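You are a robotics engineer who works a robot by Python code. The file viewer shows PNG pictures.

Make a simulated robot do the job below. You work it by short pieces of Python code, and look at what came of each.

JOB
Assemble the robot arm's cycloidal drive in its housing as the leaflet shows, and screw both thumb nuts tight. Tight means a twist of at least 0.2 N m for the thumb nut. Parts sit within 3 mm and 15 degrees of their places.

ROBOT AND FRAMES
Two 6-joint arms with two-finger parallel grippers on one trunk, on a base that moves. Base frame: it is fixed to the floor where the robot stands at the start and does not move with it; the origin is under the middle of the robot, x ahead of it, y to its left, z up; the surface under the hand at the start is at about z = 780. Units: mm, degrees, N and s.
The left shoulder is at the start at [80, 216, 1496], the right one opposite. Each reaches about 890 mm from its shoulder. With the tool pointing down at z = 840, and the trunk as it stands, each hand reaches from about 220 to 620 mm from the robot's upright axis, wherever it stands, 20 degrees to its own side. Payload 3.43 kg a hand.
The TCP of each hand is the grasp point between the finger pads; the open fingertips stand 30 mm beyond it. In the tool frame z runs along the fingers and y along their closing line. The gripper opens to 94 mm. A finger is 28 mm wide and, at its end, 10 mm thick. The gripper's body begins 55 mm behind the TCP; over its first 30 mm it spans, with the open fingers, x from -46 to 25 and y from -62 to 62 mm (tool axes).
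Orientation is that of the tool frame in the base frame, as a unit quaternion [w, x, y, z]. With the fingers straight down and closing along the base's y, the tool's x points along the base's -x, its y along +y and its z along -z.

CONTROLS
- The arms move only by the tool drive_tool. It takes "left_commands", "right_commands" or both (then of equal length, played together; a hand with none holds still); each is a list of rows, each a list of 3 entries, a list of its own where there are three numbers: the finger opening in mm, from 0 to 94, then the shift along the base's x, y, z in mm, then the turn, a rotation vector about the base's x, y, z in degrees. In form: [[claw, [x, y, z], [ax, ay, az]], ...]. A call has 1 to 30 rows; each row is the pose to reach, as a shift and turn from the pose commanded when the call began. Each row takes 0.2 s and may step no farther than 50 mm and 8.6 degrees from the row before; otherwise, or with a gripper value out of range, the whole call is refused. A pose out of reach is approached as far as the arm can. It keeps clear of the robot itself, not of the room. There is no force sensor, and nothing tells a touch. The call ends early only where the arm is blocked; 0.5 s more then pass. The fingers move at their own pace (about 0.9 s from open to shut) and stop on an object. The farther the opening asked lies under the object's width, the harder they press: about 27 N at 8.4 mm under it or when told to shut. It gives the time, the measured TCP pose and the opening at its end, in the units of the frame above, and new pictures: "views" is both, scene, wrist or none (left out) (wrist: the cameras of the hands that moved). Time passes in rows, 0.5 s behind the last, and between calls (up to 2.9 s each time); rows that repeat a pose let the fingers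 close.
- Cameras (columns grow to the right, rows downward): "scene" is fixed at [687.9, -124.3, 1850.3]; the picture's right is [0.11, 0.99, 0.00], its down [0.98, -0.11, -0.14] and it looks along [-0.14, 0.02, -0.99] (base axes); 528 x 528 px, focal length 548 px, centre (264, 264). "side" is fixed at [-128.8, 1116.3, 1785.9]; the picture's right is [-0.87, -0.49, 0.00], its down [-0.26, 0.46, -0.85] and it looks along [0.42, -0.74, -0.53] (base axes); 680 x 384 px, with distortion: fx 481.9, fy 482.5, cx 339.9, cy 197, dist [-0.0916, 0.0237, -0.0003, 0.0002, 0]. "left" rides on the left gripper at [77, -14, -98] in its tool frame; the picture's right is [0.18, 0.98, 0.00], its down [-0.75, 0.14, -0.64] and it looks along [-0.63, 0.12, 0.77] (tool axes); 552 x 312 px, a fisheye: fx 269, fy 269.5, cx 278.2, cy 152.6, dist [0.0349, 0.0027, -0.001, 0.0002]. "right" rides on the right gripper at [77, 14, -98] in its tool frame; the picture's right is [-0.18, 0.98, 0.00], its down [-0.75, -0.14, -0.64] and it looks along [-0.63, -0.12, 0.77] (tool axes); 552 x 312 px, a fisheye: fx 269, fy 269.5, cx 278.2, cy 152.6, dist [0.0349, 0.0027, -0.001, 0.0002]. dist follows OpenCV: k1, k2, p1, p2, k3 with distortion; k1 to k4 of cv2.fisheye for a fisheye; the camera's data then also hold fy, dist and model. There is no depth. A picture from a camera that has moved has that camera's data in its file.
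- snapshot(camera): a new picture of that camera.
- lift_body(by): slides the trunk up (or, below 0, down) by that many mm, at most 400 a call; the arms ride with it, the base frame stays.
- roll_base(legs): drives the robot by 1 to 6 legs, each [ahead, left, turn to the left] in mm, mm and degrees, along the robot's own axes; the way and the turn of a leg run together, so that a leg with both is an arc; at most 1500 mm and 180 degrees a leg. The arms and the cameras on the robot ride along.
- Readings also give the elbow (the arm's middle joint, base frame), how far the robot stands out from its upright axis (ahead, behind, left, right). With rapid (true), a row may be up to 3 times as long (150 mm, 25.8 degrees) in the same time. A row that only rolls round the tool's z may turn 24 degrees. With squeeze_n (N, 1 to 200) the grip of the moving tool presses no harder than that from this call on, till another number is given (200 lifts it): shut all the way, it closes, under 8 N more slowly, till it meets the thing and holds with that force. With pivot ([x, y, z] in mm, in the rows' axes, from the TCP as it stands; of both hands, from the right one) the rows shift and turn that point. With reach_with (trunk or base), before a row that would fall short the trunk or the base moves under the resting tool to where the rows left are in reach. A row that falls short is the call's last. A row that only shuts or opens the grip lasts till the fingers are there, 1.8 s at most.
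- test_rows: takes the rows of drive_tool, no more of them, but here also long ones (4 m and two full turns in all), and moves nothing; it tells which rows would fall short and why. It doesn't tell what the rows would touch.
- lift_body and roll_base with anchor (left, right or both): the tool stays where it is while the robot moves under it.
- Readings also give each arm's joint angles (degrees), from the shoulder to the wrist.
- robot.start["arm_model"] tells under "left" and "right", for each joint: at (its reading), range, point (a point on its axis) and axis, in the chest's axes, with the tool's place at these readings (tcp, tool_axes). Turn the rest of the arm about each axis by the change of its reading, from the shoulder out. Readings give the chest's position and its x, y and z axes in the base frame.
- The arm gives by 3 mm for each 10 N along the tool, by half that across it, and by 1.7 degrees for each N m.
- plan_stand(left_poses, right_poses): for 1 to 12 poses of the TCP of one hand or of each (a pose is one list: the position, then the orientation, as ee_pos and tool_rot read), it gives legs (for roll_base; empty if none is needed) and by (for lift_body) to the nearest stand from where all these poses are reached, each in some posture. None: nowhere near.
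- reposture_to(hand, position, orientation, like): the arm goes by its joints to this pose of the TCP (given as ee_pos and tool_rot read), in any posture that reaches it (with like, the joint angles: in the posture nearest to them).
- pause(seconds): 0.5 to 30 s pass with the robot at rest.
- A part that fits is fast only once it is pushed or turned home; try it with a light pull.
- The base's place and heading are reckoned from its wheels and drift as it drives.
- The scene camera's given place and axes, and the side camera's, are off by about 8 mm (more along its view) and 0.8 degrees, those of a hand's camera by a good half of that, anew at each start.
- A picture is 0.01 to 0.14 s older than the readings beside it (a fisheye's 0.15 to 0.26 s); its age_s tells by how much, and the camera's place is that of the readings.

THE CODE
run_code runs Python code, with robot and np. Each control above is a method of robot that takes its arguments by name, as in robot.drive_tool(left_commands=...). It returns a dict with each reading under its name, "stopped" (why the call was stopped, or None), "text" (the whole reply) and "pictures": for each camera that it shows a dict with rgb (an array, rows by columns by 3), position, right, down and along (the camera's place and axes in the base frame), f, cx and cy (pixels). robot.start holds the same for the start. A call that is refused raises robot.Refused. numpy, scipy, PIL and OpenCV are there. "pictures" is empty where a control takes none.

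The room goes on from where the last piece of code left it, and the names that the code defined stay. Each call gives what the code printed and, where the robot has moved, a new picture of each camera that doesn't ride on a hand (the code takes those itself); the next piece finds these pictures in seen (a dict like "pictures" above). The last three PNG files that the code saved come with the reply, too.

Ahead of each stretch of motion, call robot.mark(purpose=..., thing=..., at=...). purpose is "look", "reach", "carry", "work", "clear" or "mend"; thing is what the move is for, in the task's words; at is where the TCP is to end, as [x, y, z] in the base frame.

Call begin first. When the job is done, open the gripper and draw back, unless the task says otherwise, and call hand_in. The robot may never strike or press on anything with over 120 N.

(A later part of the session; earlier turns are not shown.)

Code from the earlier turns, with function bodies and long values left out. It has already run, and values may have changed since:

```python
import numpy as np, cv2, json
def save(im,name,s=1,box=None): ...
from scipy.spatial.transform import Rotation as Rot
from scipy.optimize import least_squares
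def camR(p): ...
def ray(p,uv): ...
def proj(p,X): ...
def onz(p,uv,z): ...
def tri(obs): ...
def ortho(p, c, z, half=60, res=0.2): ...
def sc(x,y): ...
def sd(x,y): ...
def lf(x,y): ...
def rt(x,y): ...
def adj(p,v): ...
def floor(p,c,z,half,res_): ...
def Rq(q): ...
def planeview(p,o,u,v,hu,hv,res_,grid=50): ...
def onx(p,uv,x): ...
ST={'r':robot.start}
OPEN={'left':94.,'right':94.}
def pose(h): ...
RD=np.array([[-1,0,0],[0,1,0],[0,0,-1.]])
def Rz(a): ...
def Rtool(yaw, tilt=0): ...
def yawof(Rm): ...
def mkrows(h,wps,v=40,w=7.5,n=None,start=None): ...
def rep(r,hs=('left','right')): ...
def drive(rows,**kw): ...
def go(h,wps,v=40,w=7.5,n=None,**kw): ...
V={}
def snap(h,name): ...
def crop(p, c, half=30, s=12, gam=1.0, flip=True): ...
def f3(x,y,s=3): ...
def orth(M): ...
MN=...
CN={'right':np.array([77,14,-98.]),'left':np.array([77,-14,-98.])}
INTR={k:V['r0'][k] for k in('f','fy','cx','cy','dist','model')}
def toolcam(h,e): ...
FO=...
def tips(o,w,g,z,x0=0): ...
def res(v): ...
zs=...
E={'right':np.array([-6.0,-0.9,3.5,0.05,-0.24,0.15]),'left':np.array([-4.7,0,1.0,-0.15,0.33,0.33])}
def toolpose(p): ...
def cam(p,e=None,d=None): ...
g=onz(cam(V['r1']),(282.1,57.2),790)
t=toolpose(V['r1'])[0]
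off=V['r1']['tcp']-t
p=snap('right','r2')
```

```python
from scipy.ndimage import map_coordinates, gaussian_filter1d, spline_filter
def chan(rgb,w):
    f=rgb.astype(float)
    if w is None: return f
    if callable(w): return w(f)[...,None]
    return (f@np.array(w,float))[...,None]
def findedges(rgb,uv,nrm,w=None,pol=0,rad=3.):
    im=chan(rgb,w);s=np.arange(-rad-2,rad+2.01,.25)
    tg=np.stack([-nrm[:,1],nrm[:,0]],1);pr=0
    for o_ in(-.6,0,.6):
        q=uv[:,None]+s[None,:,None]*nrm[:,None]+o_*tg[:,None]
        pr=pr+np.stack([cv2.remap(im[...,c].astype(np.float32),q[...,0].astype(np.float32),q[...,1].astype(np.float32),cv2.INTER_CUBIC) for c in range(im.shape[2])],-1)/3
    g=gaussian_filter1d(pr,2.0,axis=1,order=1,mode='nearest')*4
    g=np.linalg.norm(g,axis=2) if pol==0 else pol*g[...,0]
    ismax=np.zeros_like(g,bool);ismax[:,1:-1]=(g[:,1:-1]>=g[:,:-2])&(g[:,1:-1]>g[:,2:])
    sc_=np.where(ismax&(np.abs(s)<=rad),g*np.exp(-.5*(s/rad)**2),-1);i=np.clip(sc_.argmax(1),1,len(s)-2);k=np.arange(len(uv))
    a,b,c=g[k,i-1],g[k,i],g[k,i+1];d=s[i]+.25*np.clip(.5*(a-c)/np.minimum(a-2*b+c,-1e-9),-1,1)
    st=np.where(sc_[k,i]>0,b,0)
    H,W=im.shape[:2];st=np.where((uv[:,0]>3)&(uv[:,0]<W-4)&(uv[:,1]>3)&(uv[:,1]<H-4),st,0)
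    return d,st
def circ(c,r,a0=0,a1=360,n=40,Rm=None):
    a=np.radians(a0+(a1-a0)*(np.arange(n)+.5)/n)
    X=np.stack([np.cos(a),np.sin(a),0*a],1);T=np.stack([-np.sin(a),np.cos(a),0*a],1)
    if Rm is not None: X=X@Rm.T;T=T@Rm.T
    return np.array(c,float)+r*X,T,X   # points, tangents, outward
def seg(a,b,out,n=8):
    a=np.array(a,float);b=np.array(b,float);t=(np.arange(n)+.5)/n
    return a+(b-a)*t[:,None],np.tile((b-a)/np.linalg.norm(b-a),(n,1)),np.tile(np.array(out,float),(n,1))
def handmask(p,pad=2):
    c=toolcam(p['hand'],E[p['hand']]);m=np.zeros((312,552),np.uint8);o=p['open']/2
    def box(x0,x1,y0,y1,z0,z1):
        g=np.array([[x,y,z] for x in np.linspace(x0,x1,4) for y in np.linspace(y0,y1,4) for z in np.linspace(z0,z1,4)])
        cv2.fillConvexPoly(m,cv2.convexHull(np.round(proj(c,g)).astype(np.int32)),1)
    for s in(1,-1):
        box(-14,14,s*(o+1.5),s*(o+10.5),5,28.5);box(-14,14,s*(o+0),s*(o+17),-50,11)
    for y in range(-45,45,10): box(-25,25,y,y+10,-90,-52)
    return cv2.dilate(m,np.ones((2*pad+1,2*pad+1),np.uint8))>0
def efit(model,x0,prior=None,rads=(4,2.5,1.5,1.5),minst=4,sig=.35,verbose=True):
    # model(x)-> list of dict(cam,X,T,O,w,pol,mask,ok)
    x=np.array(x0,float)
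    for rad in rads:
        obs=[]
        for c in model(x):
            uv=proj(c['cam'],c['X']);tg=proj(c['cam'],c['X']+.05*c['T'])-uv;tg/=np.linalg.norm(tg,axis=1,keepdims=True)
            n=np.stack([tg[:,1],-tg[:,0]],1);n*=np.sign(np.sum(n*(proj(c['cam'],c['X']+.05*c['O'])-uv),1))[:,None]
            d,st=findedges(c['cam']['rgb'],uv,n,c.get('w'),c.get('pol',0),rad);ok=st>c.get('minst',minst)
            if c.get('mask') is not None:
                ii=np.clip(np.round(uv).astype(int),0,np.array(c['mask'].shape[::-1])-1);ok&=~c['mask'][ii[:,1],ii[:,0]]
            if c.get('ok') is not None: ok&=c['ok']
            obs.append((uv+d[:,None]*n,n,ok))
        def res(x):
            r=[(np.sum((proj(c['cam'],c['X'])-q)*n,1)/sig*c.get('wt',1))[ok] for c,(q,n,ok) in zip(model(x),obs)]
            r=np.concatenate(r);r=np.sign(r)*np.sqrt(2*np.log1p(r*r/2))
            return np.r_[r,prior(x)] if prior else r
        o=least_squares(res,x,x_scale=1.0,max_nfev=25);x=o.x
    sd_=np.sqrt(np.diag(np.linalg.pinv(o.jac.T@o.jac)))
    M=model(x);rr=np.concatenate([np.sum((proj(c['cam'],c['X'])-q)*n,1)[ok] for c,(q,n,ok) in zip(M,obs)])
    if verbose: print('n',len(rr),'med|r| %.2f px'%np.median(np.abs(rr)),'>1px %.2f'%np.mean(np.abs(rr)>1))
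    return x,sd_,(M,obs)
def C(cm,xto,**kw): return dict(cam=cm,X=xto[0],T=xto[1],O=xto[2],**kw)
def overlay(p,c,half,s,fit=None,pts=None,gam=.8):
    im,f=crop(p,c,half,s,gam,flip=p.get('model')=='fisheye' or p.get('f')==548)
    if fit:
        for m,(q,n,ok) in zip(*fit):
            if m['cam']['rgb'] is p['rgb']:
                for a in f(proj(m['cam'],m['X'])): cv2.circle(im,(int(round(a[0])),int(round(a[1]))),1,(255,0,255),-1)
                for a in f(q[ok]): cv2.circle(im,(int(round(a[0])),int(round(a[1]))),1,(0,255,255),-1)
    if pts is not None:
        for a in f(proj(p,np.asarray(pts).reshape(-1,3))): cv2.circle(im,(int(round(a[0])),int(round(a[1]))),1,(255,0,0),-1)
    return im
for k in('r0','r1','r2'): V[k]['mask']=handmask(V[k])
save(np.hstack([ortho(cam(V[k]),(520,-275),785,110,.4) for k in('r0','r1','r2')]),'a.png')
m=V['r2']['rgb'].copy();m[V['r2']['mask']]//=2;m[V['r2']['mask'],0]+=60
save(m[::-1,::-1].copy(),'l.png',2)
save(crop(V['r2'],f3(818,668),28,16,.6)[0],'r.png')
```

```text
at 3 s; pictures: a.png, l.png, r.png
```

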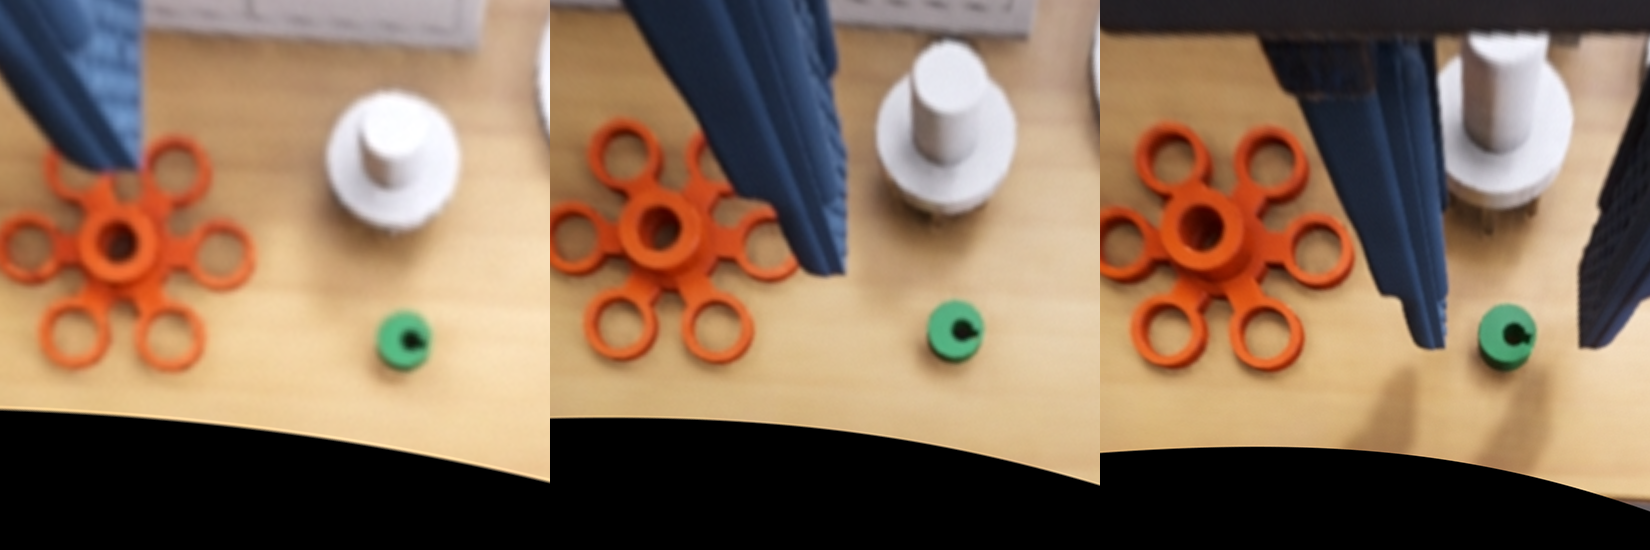

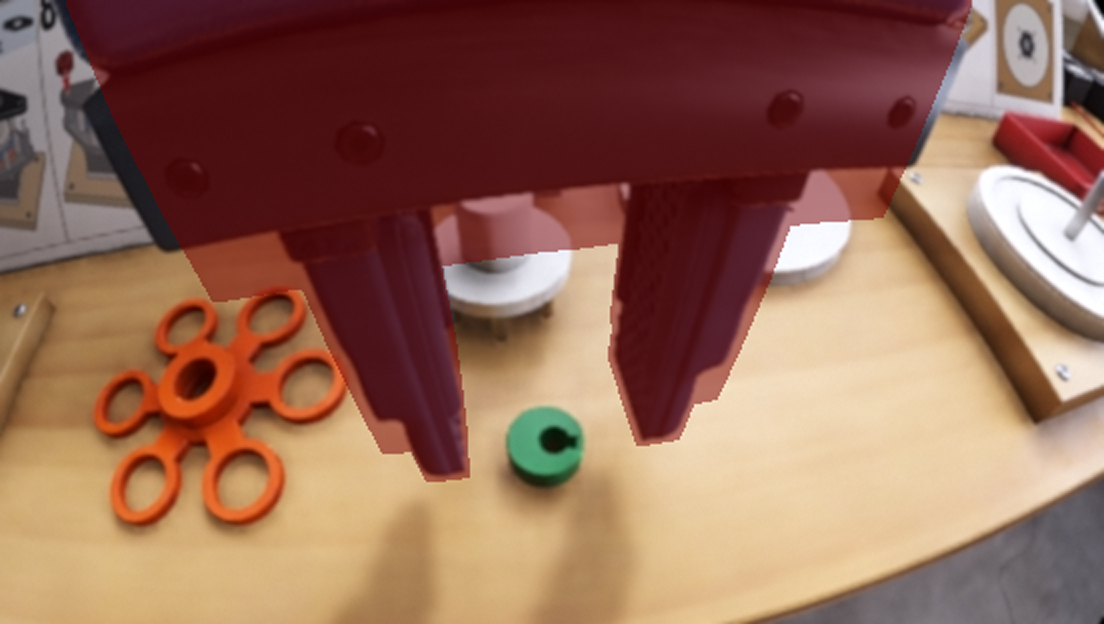

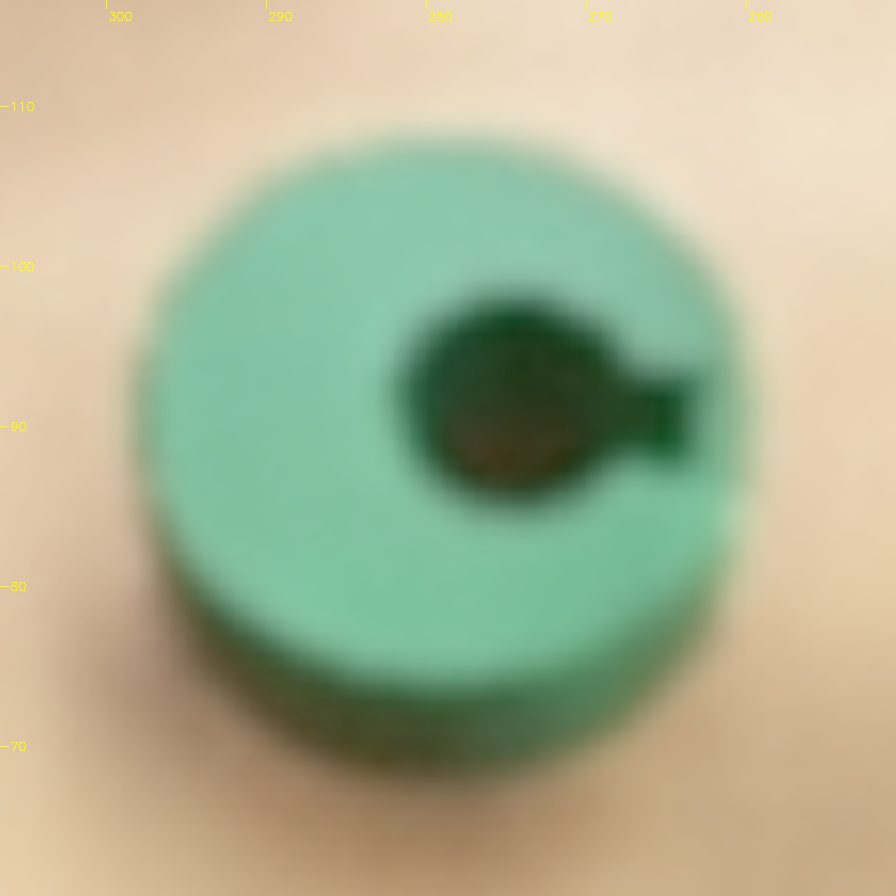

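```python
BODY={'right':np.array([f3(*a) for a in[(120,160),(243,382),(500,334),(800,291),(1100,263),(1378,251),(1456,60),(1456,-5),(66,-5)]]),
      'left':np.array([(82,312),(64,254),(98,181),(200,198),(300,211),(380,218),(464,221),(488,281),(494,312)])}
def handmask(p,pad=2):
    c=toolcam(p['hand'],E[p['hand']]);m=np.zeros((312,552),np.uint8);o=p['open']/2
    def box(x0,x1,y0,y1,z0,z1):
        g=np.array([[x,y,z] for x in np.linspace(x0,x1,4) for y in np.linspace(y0,y1,4) for z in np.linspace(z0,z1,4)])
        cv2.fillConvexPoly(m,cv2.convexHull(np.round(proj(c,g)).astype(np.int32)),1)
    for s in(1,-1):
        box(-14,14,s*(o+2),s*(o+9.5),0,28);box(-14,14,s*(o+0.5),s*(o+14.5),-60,6)
    cv2.fillPoly(m,[np.round(BODY[p['hand']]).astype(np.int32)],1)
    return cv2.dilate(m,np.ones((2*pad+1,2*pad+1),np.uint8))>0
for k in V: V[k]['mask']=handmask(V[k])
FO['right'].append((42.1,[f3(695,707),f3(694,572),f3(962,660),f3(922,535)]))
ks=['r0','r1','r2']
def fingerres(h,e,g=(14,2.1,28)): return np.concatenate([(proj(toolcam(h,e),tips(o,*g))-uv).ravel()/1.0 for o,uv in FO[h][:2]])
def near(cm,c): 
    d=cm['position']-c;return np.degrees(np.arctan2(d[1],d[0]))
def model(x):
    out=[]
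    for i,k in enumerate(ks):
        cm=cam(V[k],x[:6],x[6+6*i:12+6*i]);m=V[k]['mask'];y=x[24:]
        g=y[:3];a=near(cm,g)
        out.append(C(cm,circ(g,y[3],n=40),mask=m))
        out.append(C(cm,circ(g+[y[4],y[5],0],y[6],-50,230,n=20),mask=m))
        if k=='r2': out.append(C(cm,circ([g[0],g[1],y[7]],y[3],a-50,a+50,n=14),w=(-1,1,0),pol=-1,minst=1,mask=m))
        for j in range(6):
            an=np.radians(y[11]+60*j);c=np.array([y[8]+y[12]*np.cos(an),y[9]+y[12]*np.sin(an),y[10]]);a=near(cm,c)
            xt=circ(c,y[13],a+95,a+265,n=12);out.append(C(cm,xt,w=(1,-1,0),pol=-1,mask=m,ok=(xt[2][:,:2]@[np.cos(an),np.sin(an)])>-.7))
            out.append(C(cm,circ(c,y[14],a-85,a+85,n=12),w=(1,-1,0),pol=1,mask=m))
        c=y[15:18];a=near(cm,c)
        out.append(C(cm,circ(c,y[18],a+45,a+140,n=14),w=(0,0,1),pol=-1,mask=m));out.append(C(cm,circ(c,y[18],a-140,a-45,n=14),w=(0,0,1),pol=-1,mask=m))
        if k!='r2': out.append(C(cm,circ([c[0],c[1],y[19]],y[20],n=30),w=(0,0,1),pol=-1,mask=m))
    return out
def prior(x): return np.r_[x[:6]/[4,4,4,.4,.4,.4],(x[6:24].reshape(3,6)/[.7,.7,.7,.08,.08,.08]).ravel(),fingerres('right',x[:6])]
# start values from hand-picked points
pk={'g':[rt(1298,1292),(282.1,57.2),(279,90.8)],'s':[rt(872,1210),f3(404,683),f3(293,568)],'ringA':[rt(812,1340),f3(349,808),f3(217,725)],'ringB':[rt(949,1335),f3(471,803),f3(364,720)],
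'scr':[rt(512,1073),f3(141,578),f3(30,465)],'scrT':[np.array([289.5,100])/2-.25,f3(1450,670),f3(1595,557)],'scrU':[None,f3(1290,400),f3(1373,267)],'ot':[rt(1238,1012),f3(748,483),None]}
X0=np.array([tri([(cam(V[k]),u) for k,u in zip(ks,v) if u is not None])[0] for v in pk.values()])
def r0(x):
    r=[prior(x)]
    for X,v in zip(x[24:].reshape(-1,3),pk.values()):
        for i,u in enumerate(v):
            if u is not None:r.append((proj(cam(V[ks[i]],x[:6],x[6+6*i:12+6*i]),X)-u)/.5)
    return np.concatenate(r)
o=least_squares(r0,np.r_[E['right'],np.zeros(18),X0.ravel()]);print(o.cost,o.x[:24].reshape(4,6));XX=dict(zip(pk,o.x[24:].reshape(-1,3)));print(XX)
s_=XX['s'];dA=XX['ringA']-s_
x0=np.r_[o.x[:24],XX['g'],11,0,-3,4,XX['g'][2]-11,s_[:2],XX['ringA'][2],np.degrees(np.arctan2(dA[1],dA[0])),np.hypot(*dA[:2]),14,10,XX['ot'][:2],XX['ot'][2]-20,25,XX['ot'][2],12]
x,sd_,F=efit(model,x0,prior,rads=(4,3,2,1.5));print(x[:24].reshape(4,6));print(x[24:]);print(sd_[24:])
save(np.vstack([overlay(cam(V['r2']),(370,120),(140,75),6,F),overlay(cam(V['r1']),(360,90),(140,75),6,F)]),'a.png')
```

```text
13.924970653197471 [[-6.12 -1.15  3.82 -0.01 -0.22  0.1 ]
 [ 0.59  0.03  0.23 -0.01 -0.03  0.02]
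 [-1.68 -0.08 -0.62  0.02  0.04 -0.  ]
 [ 1.09  0.05  0.39 -0.01 -0.01 -0.02]]
{'g': array([ 492.17, -326.71,  795.77]), 's': array([ 528.54, -216.82,  799.7 ]), 'ringA': array([ 496.69, -196.29,  789.18]), 'ringB': array([ 495.26, -234.44,  789.29]), 'scr': array([581.19, -99.39, 799.71]), 'scrT': array([ 464.69, -520.01,  806.92]), 'scrU': array([ 580.87, -526.22,  806.11]), 'ot': array([ 555.07, -322.79,  834.1 ])}
n 662 med|r| 0.12 px >1px 0.02
[[-6.91 -0.19  3.51  0.35  0.13  0.2 ]
 [ 1.21  0.69  0.27  0.   -0.09  0.03]
 [-1.94 -0.28 -0.4   0.    0.04  0.  ]
 [ 0.73 -0.41  0.13 -0.02  0.06 -0.03]]
[ 491.34 -327.24  797.27   10.52   -0.58   -2.5     3.98  788.35  527.99 -216.9   789.86  148.17   37.77   13.69    9.62  554.64 -323.17  810.32   24.43
  834.12   10.99]
[0.73 0.48 1.46 0.07 0.06 0.08 0.05 1.53 0.94 0.74 1.35 0.24 0.2  0.09 0.07 0.91 0.55 1.27 0.14 1.19 0.09]
at 3 s; pictures: a.png
```

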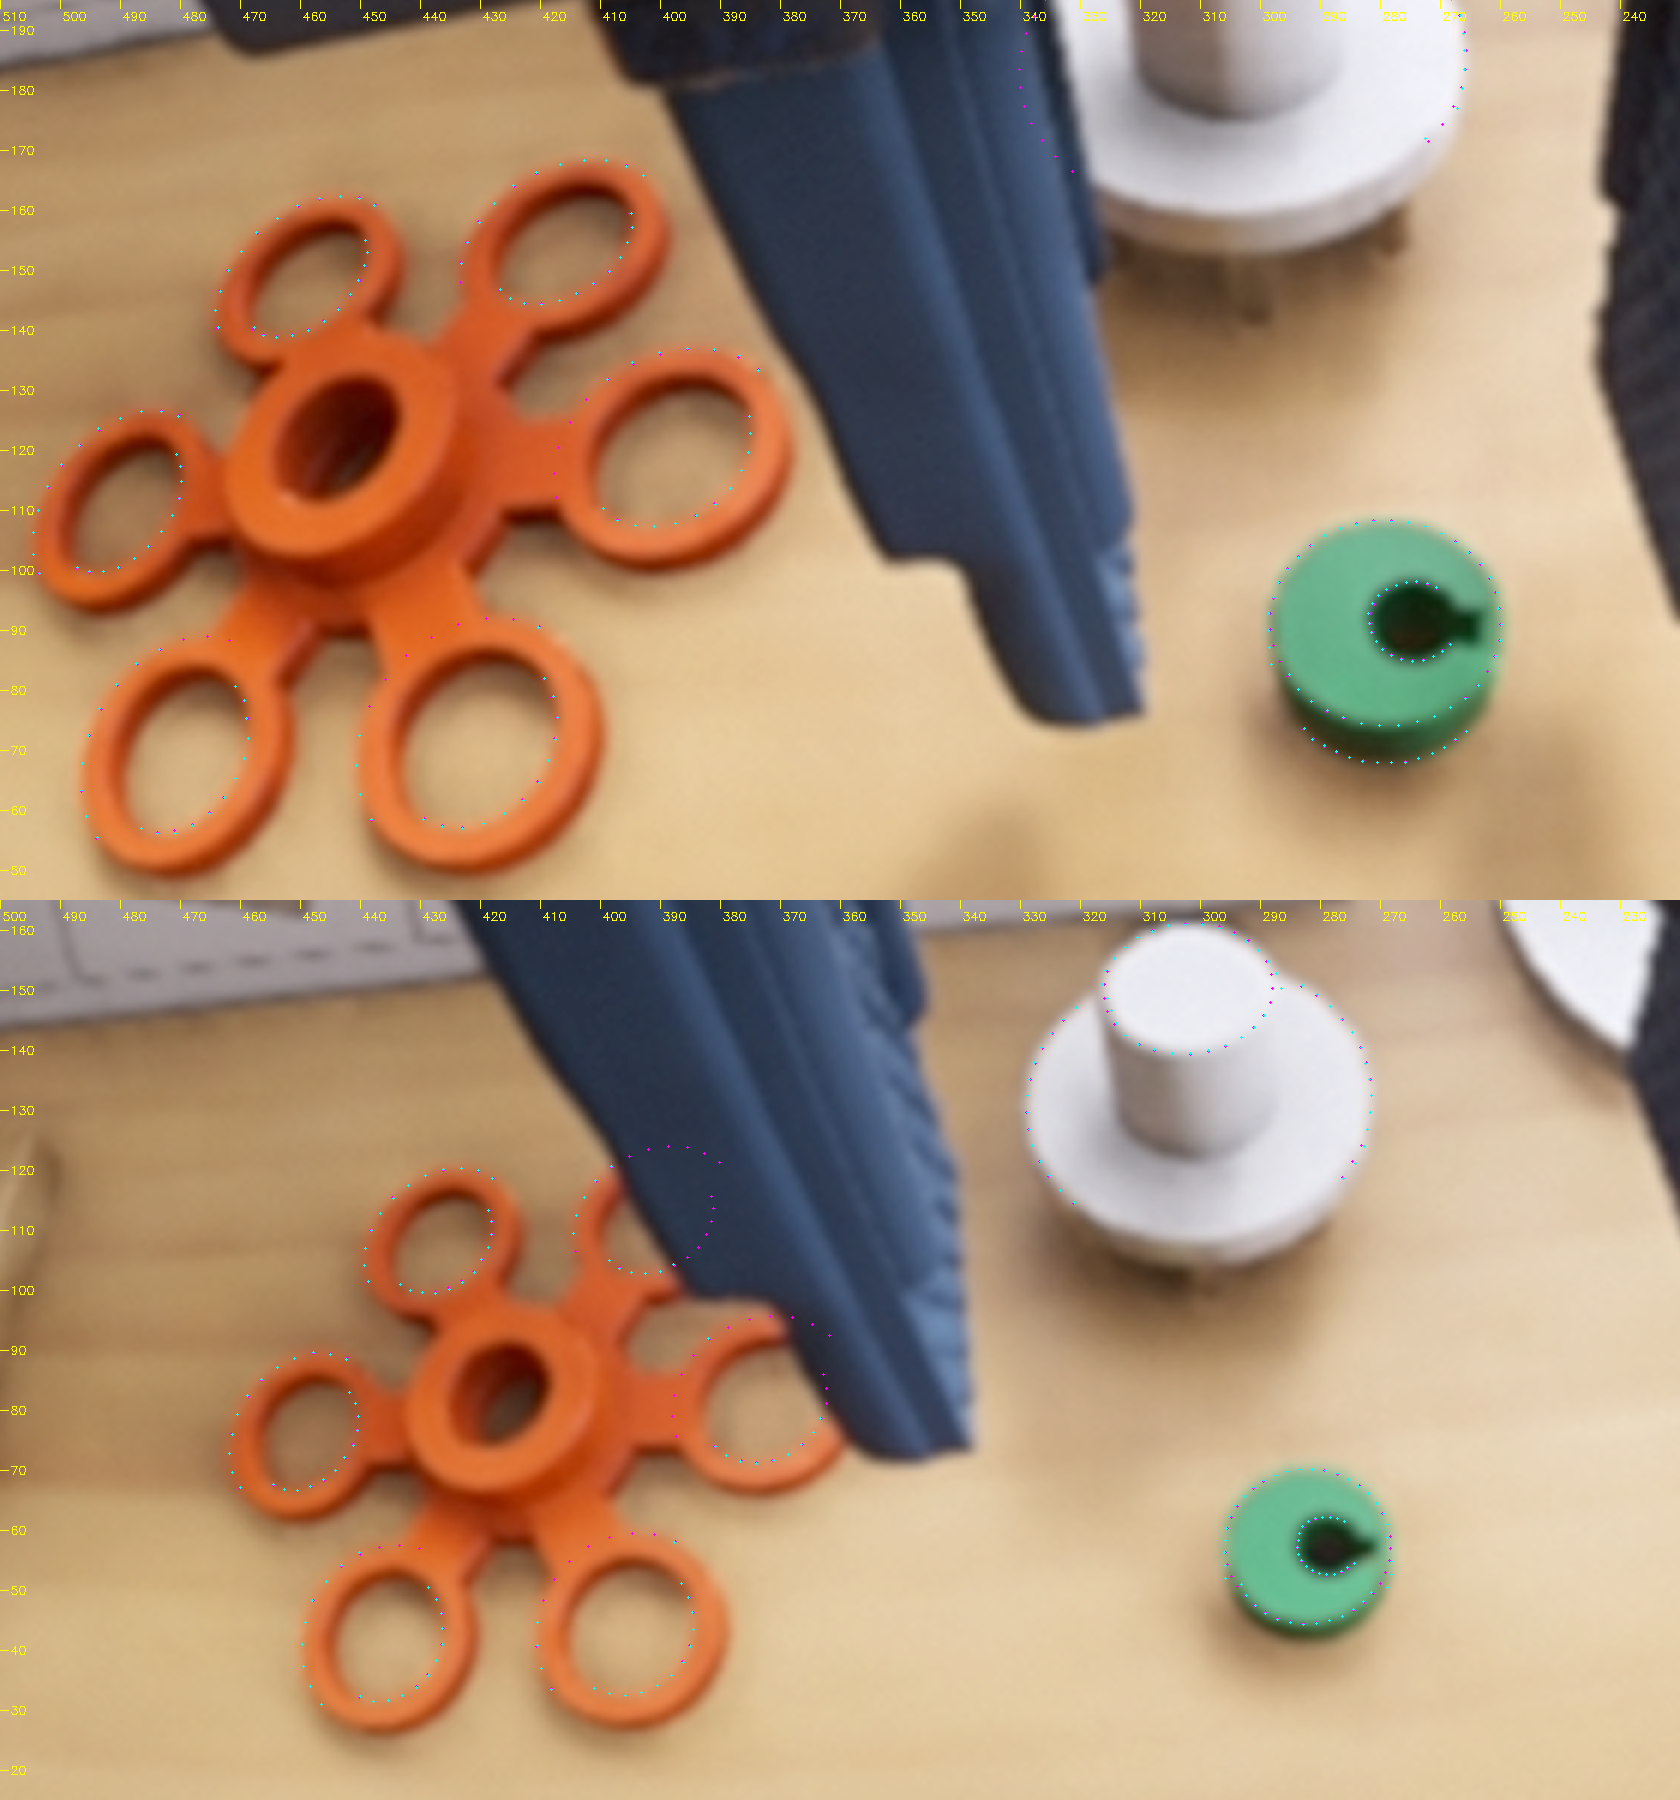

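```python
E['right']=x[:6].copy();XR1=x.copy()
c2=cam(V['r2'],x[:6],x[18:24]);print(c2['t'],np.degrees(Rot.from_matrix(c2['Rt']@RD.T).as_rotvec()),np.degrees(Rot.from_matrix(V['r2']['R']@RD.T).as_rotvec()))
def ravg(Rs): return orth(sum(Rs))
CMD={'right':(c2['t'].copy(),ravg([c2['Rt'],V['r2']['R']])),'left':((toolpose(V['l0'])[0]+V['l0']['tcp'])/2,RD.copy())}
def mk(h,wps,v=40,w=7.5,n=None): return mkrows(h,wps,v,w,n,start=CMD[h])
def hold(rows,opening,n=1): return rows+[[opening,rows[-1][1],rows[-1][2]]]*n
def drive(rows,**kw):
    n=max(len(v) for v in rows.values())
    a={h+'_commands':v+[v[-1]]*(n-len(v)) for h,v in rows.items()}
    r=robot.drive_tool(**a,**kw)
    for h,v in rows.items():
        OPEN[h]=v[-1][0];CMD[h]=(CMD[h][0]+v[-1][1],Rot.from_rotvec(np.radians(v[-1][2])).as_matrix()@CMD[h][1])
    rep(r,list(rows))
    for h in rows: print('  read-cmd',pose(h)[0]-CMD[h][0],np.degrees(Rot.from_matrix(pose(h)[1]@CMD[h][1].T).as_rotvec()))
    if r.get('stopped') or 'short' in r['text']: print(r['text'])
    return r
def go(h,wps,v=40,w=7.5,n=None,**kw): return drive({h:mk(h,wps,v,w,n)},**kw)
_snap=snap
def snap(h,name):
    p=_snap(h,name)
    if h in CMD: p['cmd']=(CMD[h][0].copy(),CMD[h][1].copy());p['mask']=handmask(p)
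    return p
rows=mk('right',[([491.3,-327.2,818.6],RD,34)],n=3)
drive({'right':hold(rows,0)})
p=snap('right','r3');print(toolpose(p)[0])
save(crop(p,(280,105),(80,60),10,.7)[0],'a.png')
```

```text
[ 495.24 -327.94  835.33] [-0.01  0.36  0.08] [0.   0.23 0.  ]
right [ 490.7 -327.8  818.7] yaw -0.00 z-axis [0.34 0.  ] open 20.4 J [15.3, 15.8, 0.0, 56.3, 0.1, -71.8, -15.4] t 4.2
  read-cmd [-0.6 -0.6  0.1] [ 0.   -0.34 -0.  ]
[ 492.58 -327.11  818.03]
at 4 s; pictures: scene, side, a.png
```

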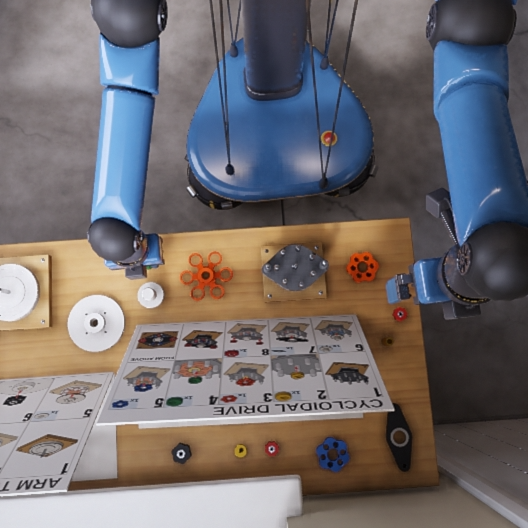

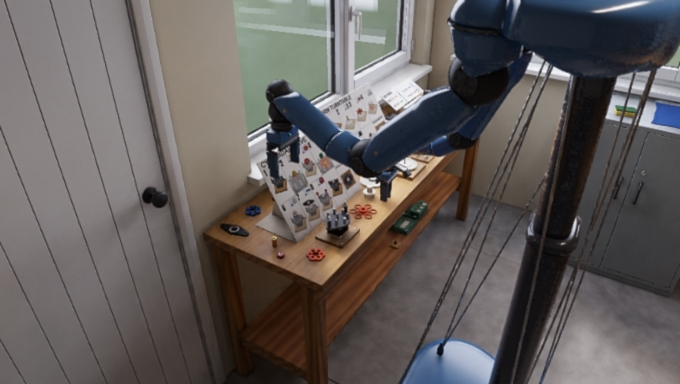

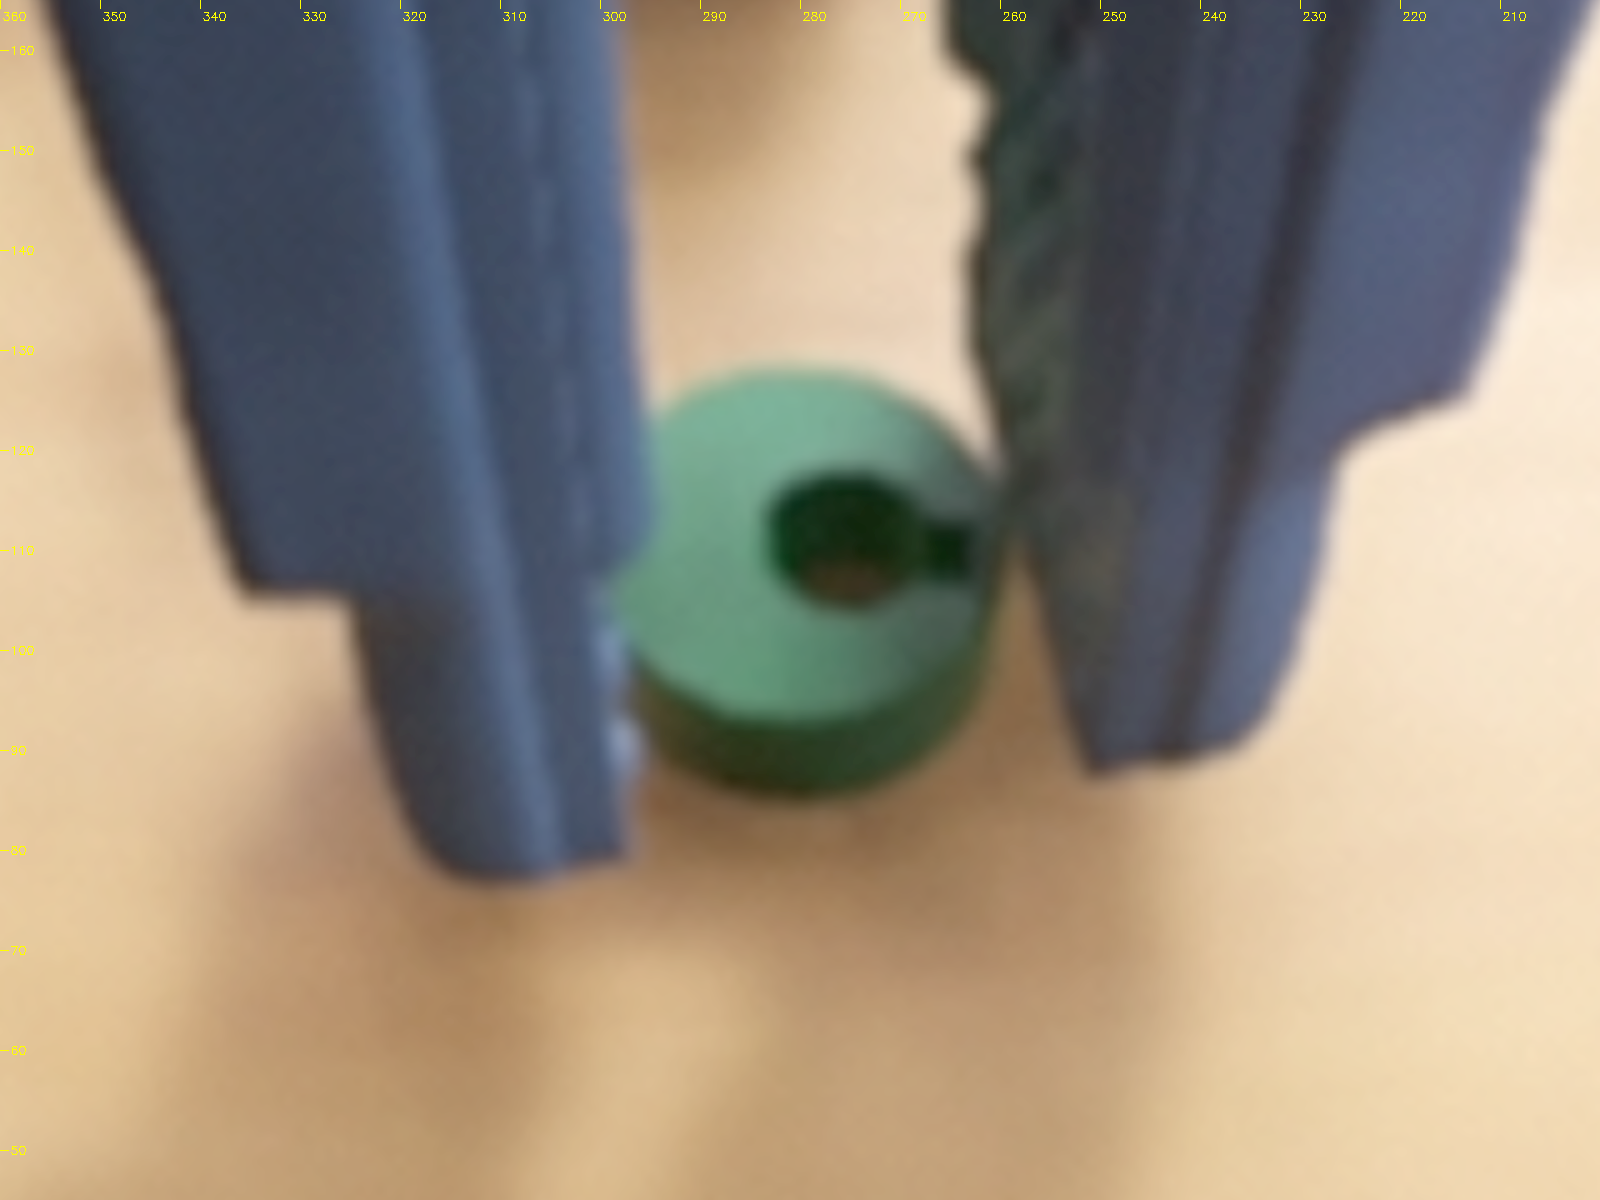

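```python
ks=['r0','r1','r2','r3']
def model(x):
    out=[]
    for i,k in enumerate(ks):
        cm=cam(V[k],x[:6],x[6+6*i:12+6*i]);m=V[k]['mask'];y=x[30:]
        g=y[:3]+([y[21],y[22],0] if k=='r3' else 0);a=near(cm,g);b=y[23]*np.linalg.norm(cm['position']-g)/269
        out.append(C(cm,circ(g,y[3]+b,n=40),mask=m))
        out.append(C(cm,circ(g+[y[4],y[5],0],y[6]-b,-50,230,n=20),mask=m))
        if k in('r2','r3'): out.append(C(cm,circ([g[0],g[1],y[7]],y[3],a-50,a+50,n=14),w=(-1,1,0),pol=-1,minst=1,mask=m))
        for j in range(6):
            an=np.radians(y[11]+60*j);c=np.array([y[8]+y[12]*np.cos(an),y[9]+y[12]*np.sin(an),y[10]]);a=near(cm,c)
            xt=circ(c,y[13]+b,a+95,a+265,n=12);out.append(C(cm,xt,w=(1,-1,0),pol=-1,mask=m,ok=((xt[2][:,:2]@[np.cos(an),np.sin(an)])>-.7)&(k in('r0','r1') or j<3 or j>3)))
            out.append(C(cm,circ(c,y[14]-b,a-85,a+85,n=12),w=(1,-1,0),pol=1,mask=m))
        c=y[15:18];a=near(cm,c)
        out.append(C(cm,circ(c,y[18],a+45,a+140,n=14),w=(0,0,1),pol=-1,mask=m));out.append(C(cm,circ(c,y[18],a-140,a-45,n=14),w=(0,0,1),pol=-1,mask=m))
        if k in('r0','r1'): out.append(C(cm,circ([c[0],c[1],y[19]],y[20],n=30),w=(0,0,1),pol=-1,mask=m))
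    return out
def prior(x): return np.r_[x[:6]/[4,4,4,.4,.4,.4],(x[6:30].reshape(4,6)/[.9,.9,.9,.08,.08,.08]).ravel(),fingerres('right',x[:6]),x[-1]/.3]
x0=np.r_[XR1[:24],-1,0,.3,0,0,0,XR1[24:],0,0,0]
x,sd_,F=efit(model,x0,prior,rads=(3,2,1.5));print(x[:30].reshape(5,6));print(x[30:]);print(sd_[30:])
for i,k in enumerate(ks): 
    c=cam(V[k],x[:6],x[6+6*i:12+6*i]);print(k,c['t'],V[k]['tcp'],np.degrees(Rot.from_matrix(c['Rt']@RD.T).as_rotvec()))
gg=x[30:33]+[x[51],x[52],0];print('cam top in tool',(gg-c['t'])@c['Rt'])
tc=toolcam('right',x[:6]);print([onz(tc,u,28) for u in[(297.5,79.2),(251.5,87.5)]])
save(overlay(cam(V['r3']),(380,130),(140,75),6,F),'a.png')
```

```text
n 840 med|r| 0.12 px >1px 0.02
[[-6.81 -0.1   3.59  0.38  0.07  0.21]
 [ 1.39  0.83  0.38  0.   -0.06  0.03]
 [-1.87 -0.2  -0.57 -0.02  0.04 -0.01]
 [ 0.91 -0.4  -0.26  0.    0.05 -0.04]
 [-0.43 -0.23  0.45 -0.01 -0.03  0.03]]
[ 491.65 -327.29  796.6    10.25   -0.58   -2.45    4.3   787.    528.1  -217.    789.76  148.18   37.7    13.38    9.91  555.19 -323.21  809.67   24.52
  833.48   11.02   -0.21    0.79    0.39]
[0.75 0.51 1.41 0.09 0.05 0.06 0.06 1.48 0.96 0.77 1.31 0.24 0.21 0.11 0.08 0.96 0.57 1.25 0.14 1.16 0.09 0.18 0.15 0.08]
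r0 [ 470.83 -338.5  1042.52] [ 469.7 -339.8 1042.8] [-0.01 -0.08  0.02]
r1 [ 491.22 -329.07  900.55] [ 491.6 -329.4  901.4] [-0.07  0.11  0.01]
r2 [ 495.43 -327.93  834.94] [ 494.  -329.3  835.3] [0.02 0.35 0.06]
r3 [ 492.15 -327.33  818.48] [ 490.7 -327.8  818.7] [-0.   -0.12  0.09]
cam top in tool [ 0.76  0.84 21.88]
[array([13.94, 11.97, 28.  ]), array([ 13.72, -11.43,  28.  ])]
at 4 s; pictures: a.png
```

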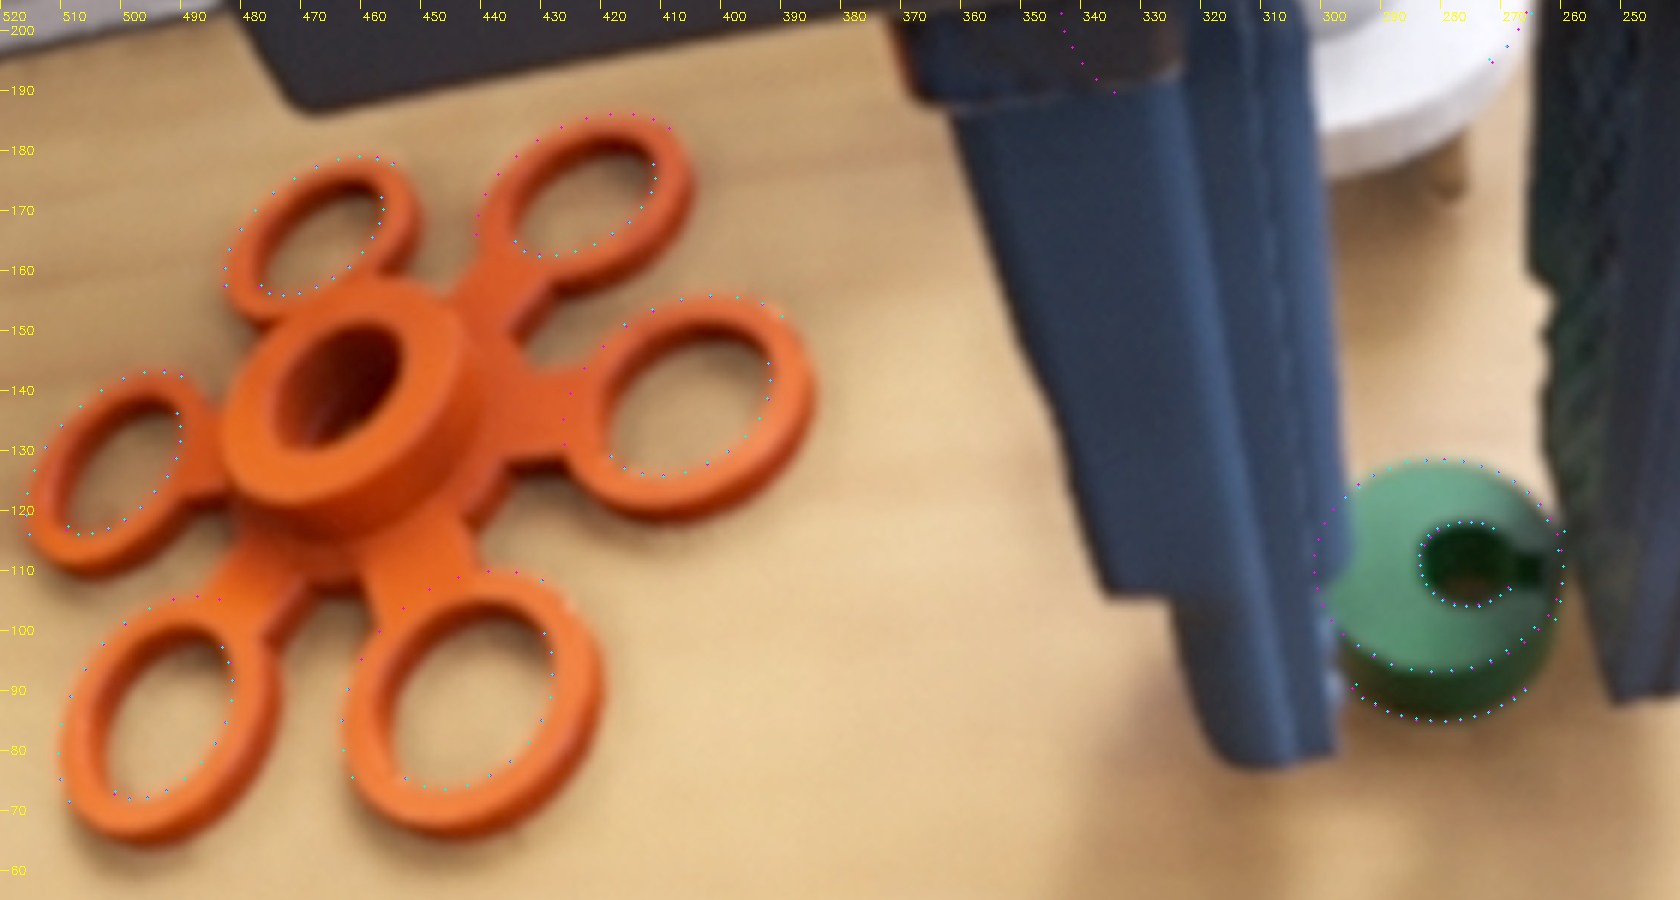

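```python
E['right']=x[:6].copy();XR2=x.copy()
AM=robot.start['arm_model']
def fk(h,q):
    m=AM[h];Rm=np.eye(3);t=np.zeros(3);pts=[]
    for i in range(7):
        pt=np.array(m['point'][i]);pts.append(Rm@pt+t)
        if i==2: continue
        Ri=Rot.from_rotvec(np.array(m['axis'][i])/np.linalg.norm(m['axis'][i])*np.radians(q[i]-m['at'][i])).as_matrix()
        t=t+Rm@(pt-Ri@pt);Rm=Rm@Ri
    return Rm@m['tcp']+t,Rm@np.array(m['tool_axes']).T,np.array(pts)
def ik(h,p,Rm,base,q0=None):
    B=Rz(base[2]);o=np.array([base[0],base[1],base[3]]);pl=B.T@(np.array(p)-o);Rl=B.T@Rm
    idx=[0,1,3,4,5,6];rg=np.array(AM[h]['range'])[idx];best=None
    for j7 in((0,120,-120) if q0 is None else (None,)):
        q=np.array([0,40,0,40,0,-70,j7],float) if q0 is None else np.array(q0,float)
        def r(v):
            q[idx]=v;a,b,_=fk(h,q);return np.r_[a-pl,200*Rot.from_matrix(b@Rl.T).as_rotvec()]
        s=least_squares(r,np.clip(q[idx],rg[:,0]+.1,rg[:,1]-.1),bounds=(rg[:,0],rg[:,1]));q[idx]=s.x
        if best is None or s.cost<best[0]-1e-3: best=(s.cost,q.copy())
        if s.cost<1e-3:break
    a,b,pts=fk(h,best[1]);return best[1],np.sqrt(2*best[0]),pts@B.T+o
TH=-3.6  # bench's turn
U=Rz(TH)
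def boxdist(X,c,Rm,hs):
    d=np.abs((X-c)@Rm)-hs;return np.linalg.norm(np.maximum(d,0),axis=1)+np.minimum(d.max(1),0)
def env():
    TL=np.array([787.5,51,1049]);BL=np.array([636,60.5,785]);ey=U[:,1];up=TL-BL;Ln=np.linalg.norm(up);up=up-ey*(up@ey);up/=np.linalg.norm(up)
    out={'leaf':((TL+BL)/2-ey*212,np.c_[np.cross(ey,up),ey,up],np.array([3,212,Ln/2])),
     'sill':(np.array([897,-85,868])+U@[100,-500,0],U,np.array([100,500,14])),
     'wall':(np.array([957,-105,1200])+U@[100,700,0],U,np.array([100,700,1000])),
     'wall2':(np.array([957,-105,700])+U@[100,0,0],U,np.array([100,1000,160])),
     'rib':(np.array([770,-35,860]),U,np.array([47,3,80])),
     'knob':(np.array([965,328,1012]),U,np.array([55,30,30])),
     'housing':(np.array([541,-50,840]),U,np.array([45,65,56]))}
    return out
ENV=env()
def handpts(o):
    def bx(x0,x1,y0,y1,z0,z1,n=5): return np.array([[a,b,c] for a in np.linspace(x0,x1,n) for b in np.linspace(y0,y1,n) for c in np.linspace(z0,z1,n)])
    return {'fing':np.r_[bx(-14,14,o/2,o/2+15,-55,30),bx(-14,14,-o/2-15,-o/2,-55,30)],'body':np.r_[bx(-25,25,-52,52,-105,-55),bx(-46,-25,-20,20,-105,-55)]}
def clear(h,p,Rm,base,o=40,q0=None,pr=True,skip=()):
    q,err,pts=ik(h,p,Rm,base,q0);p=np.array(p,float)
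    G={k:(v@Rm.T+p,0) for k,v in handpts(o).items()}
    G['cam']=(np.array([Rm@(CN[h]+[8,0,-10])+p]),22)
    G['wrist']=(np.linspace(p-Rm[:,2]*110,pts[5],6),42);G['fore']=(np.linspace(pts[4],pts[5],14),44);G['elb']=(np.linspace(pts[3],pts[4],4),58);G['upper']=(np.linspace(pts[1],pts[3],10),60)
    res_=sorted((round(float(boxdist(X,*b).min()-r),0),k,e) for k,(X,r) in G.items() for e,b in ENV.items() if e not in skip)
    if pr: print(h,p,'err %.1f'%err,np.round(q),res_[:4])
    return q,err,res_
for base in([580,465,-90,1340],[590,465,-93,1340]):
    print(base)
    for tl_ in(-5,-9):
        clear('left',[861,-186,818],Rtool(176.4,tl_),base)
    clear('left',[864,-128,818],Rtool(176.4,-8),base)
    clear('left',[888,-17,818],Rtool(-93,0),base,80)
    clear('left',[871,110,818],Rtool(-3,0),base,70)
    clear('left',[645,145,818],Rtool(-90,0),base)
    clear('left',[541,-50,880],Rtool(-90,0),base,skip=['housing'])
    clear('left',[539,-101,920],Rtool(-90,0),base,skip=['housing'])
    clear('right',[541,-50,880],Rtool(-60,0),base,skip=['housing'])
    for zz,tl_ in((1340,30),(1250,20),(1200,20),(1150,15)):
        clear('right',[555,-323,848],Rtool(-75,tl_),base[:3]+[zz])
```

```text
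[580, 465, -90, 1340]
left [ 861. -186.  818.] err 0.0 [  5.  39.   0.  46.  -5. -85. -98.] [(-23.0, 'elb', 'leaf'), (-6.0, 'fore', 'leaf'), (9.0, 'body', 'sill'), (18.0, 'wrist', 'sill')]
left [ 861. -186.  818.] err 0.0 [  3.  39.   0.  47.  -9. -85. -96.] [(-30.0, 'elb', 'leaf'), (-14.0, 'fore', 'leaf'), (13.0, 'body', 'sill'), (18.0, 'wrist', 'leaf')]
left [ 864. -128.  818.] err 0.0 [  4.  26.   0.  68.  -8. -94. -99.] [(2.0, 'elb', 'leaf'), (4.0, 'fore', 'leaf'), (5.0, 'cam', 'wall'), (13.0, 'body', 'sill')]
left [888. -17. 818.] err 0.0 [  13.    9.    0.   94.   -0. -103.  -16.] [(17.0, 'fing', 'rib'), (18.0, 'body', 'rib'), (19.0, 'fing', 'wall'), (19.0, 'fing', 'wall2')]
left [871. 110. 818.] err 0.0 [  15.  -11.    0.  116.   -0. -105.   72.] [(36.0, 'elb', 'knob'), (43.0, 'fore', 'knob'), (51.0, 'cam', 'leaf'), (53.0, 'body', 'wall')]
left [645. 145. 818.] err 0.0 [ -32.  -11.    0.  116.    0. -105.   32.] [(44.0, 'body', 'leaf'), (52.0, 'upper', 'knob'), (54.0, 'elb', 'knob'), (65.0, 'wrist', 'leaf')]
left [541. -50. 880.] err 0.0 [ -30.   26.    0.   81.    0. -107.   30.] [(72.0, 'elb', 'leaf'), (75.0, 'fing', 'leaf'), (86.0, 'fore', 'leaf'), (102.0, 'body', 'leaf')]
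left [ 539. -101.  920.] err 0.0 [ -28.   35.    0.   73.    0. -108.   28.] [(76.0, 'elb', 'leaf'), (93.0, 'fing', 'leaf'), (93.0, 'fore', 'leaf'), (95.0, 'upper', 'leaf')]
right [541. -50. 880.] err 0.0 [ -22.   20.    0.   90.    0. -110.   -8.] [(74.0, 'fing', 'leaf'), (98.0, 'body', 'leaf'), (125.0, 'body', 'rib'), (133.0, 'wrist', 'leaf')]
right [ 555. -323.  848.] err 18.6 [-15.  57.   0.  12.  -0. -37.   0.] [(32.0, 'fing', 'leaf'), (59.0, 'cam', 'housing'), (66.0, 'body', 'leaf'), (98.0, 'wrist', 'leaf')]
right [ 555. -323.  848.] err 9.2 [-15.  66.   0.  12.  -0. -57.   0.] [(31.0, 'fing', 'leaf'), (64.0, 'body', 'leaf'), (73.0, 'cam', 'housing'), (98.0, 'wrist', 'leaf')]
right [ 555. -323.  848.] err 0.0 [-15.  67.   0.  20.  -0. -67.   0.] [(31.0, 'fing', 'leaf'), (64.0, 'body', 'leaf'), (73.0, 'cam', 'housing'), (97.0, 'elb', 'housing')]
right [ 555. -323.  848.] err 3.2 [-15.  75.   0.  12.  -0. -72.   0.] [(30.0, 'fing', 'leaf'), (62.0, 'body', 'leaf'), (82.0, 'cam', 'housing'), (96.0, 'wrist', 'leaf')]
[590, 465, -93, 1340]
left [ 861. -186.  818.] err 0.0 [  7.  36.   0.  52.  -5. -87. -98.] [(-21.0, 'elb', 'leaf'), (-2.0, 'fore', 'leaf'), (9.0, 'body', 'sill'), (18.0, 'wrist', 'sill')]
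left [ 861. -186.  818.] err 0.0 [  6.  36.   0.  52.  -9. -87. -96.] [(-27.0, 'elb', 'leaf'), (-9.0, 'fore', 'leaf'), (13.0, 'body', 'sill'), (18.0, 'wrist', 'leaf')]
left [ 864. -128.  818.] err 0.0 [  7.  24.   0.  72.  -8. -95. -98.] [(5.0, 'cam', 'wall'), (5.0, 'elb', 'leaf'), (7.0, 'fore', 'leaf'), (13.0, 'body', 'sill')]
left [888. -17. 818.] err 0.0 [  16.    7.    0.   96.   -0. -103.  -16.] [(17.0, 'fing', 'rib'), (18.0, 'body', 'rib'), (19.0, 'fing', 'wall'), (19.0, 'fing', 'wall2')]
left [871. 110. 818.] err 0.0 [  18.  -13.    0.  117.   -0. -105.   72.] [(34.0, 'elb', 'knob'), (41.0, 'fore', 'knob'), (51.0, 'cam', 'leaf'), (53.0, 'body', 'wall')]
left [645. 145. 818.] err 0.0 [ -31.  -12.    0.  117.    0. -105.   34.] [(40.0, 'upper', 'knob'), (42.0, 'elb', 'knob'), (44.0, 'body', 'leaf'), (65.0, 'wrist', 'leaf')]
left [541. -50. 880.] err 0.0 [ -29.   24.    0.   83.    0. -107.   32.] [(67.0, 'elb', 'leaf'), (75.0, 'fing', 'leaf'), (81.0, 'fore', 'leaf'), (102.0, 'body', 'leaf')]
left [ 539. -101.  920.] err 0.0 [ -26.   33.    0.   75.    0. -109.   29.] [(70.0, 'elb', 'leaf'), (88.0, 'fore', 'leaf'), (88.0, 'upper', 'leaf'), (93.0, 'fing', 'leaf')]
right [541. -50. 880.] err 0.0 [ -24.   21.    0.   88.    0. -109.   -9.] [(74.0, 'fing', 'leaf'), (98.0, 'body', 'leaf'), (125.0, 'body', 'rib'), (133.0, 'wrist', 'leaf')]
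right [ 555. -323.  848.] err 26.1 [-17.  57.   0.  12.   1. -36.  -1.] [(32.0, 'fing', 'leaf'), (59.0, 'cam', 'housing'), (66.0, 'body', 'leaf'), (98.0, 'wrist', 'leaf')]
right [ 555. -323.  848.] err 16.2 [-17.  66.   0.  12.   0. -56.  -1.] [(31.0, 'fing', 'leaf'), (64.0, 'body', 'leaf'), (73.0, 'cam', 'housing'), (98.0, 'wrist', 'leaf')]
right [ 555. -323.  848.] err 5.8 [-17.  71.   0.  12.   0. -62.  -1.] [(31.0, 'fing', 'leaf'), (64.0, 'body', 'leaf'), (73.0, 'cam', 'housing'), (98.0, 'wrist', 'leaf')]
right [ 555. -323.  848.] err 10.1 [-17.  75.   0.  12.   0. -71.  -1.] [(30.0, 'fing', 'leaf'), (62.0, 'body', 'leaf'), (82.0, 'cam', 'housing'), (96.0, 'wrist', 'leaf')]
at 4 s; pictures: none, as the robot has not moved
```

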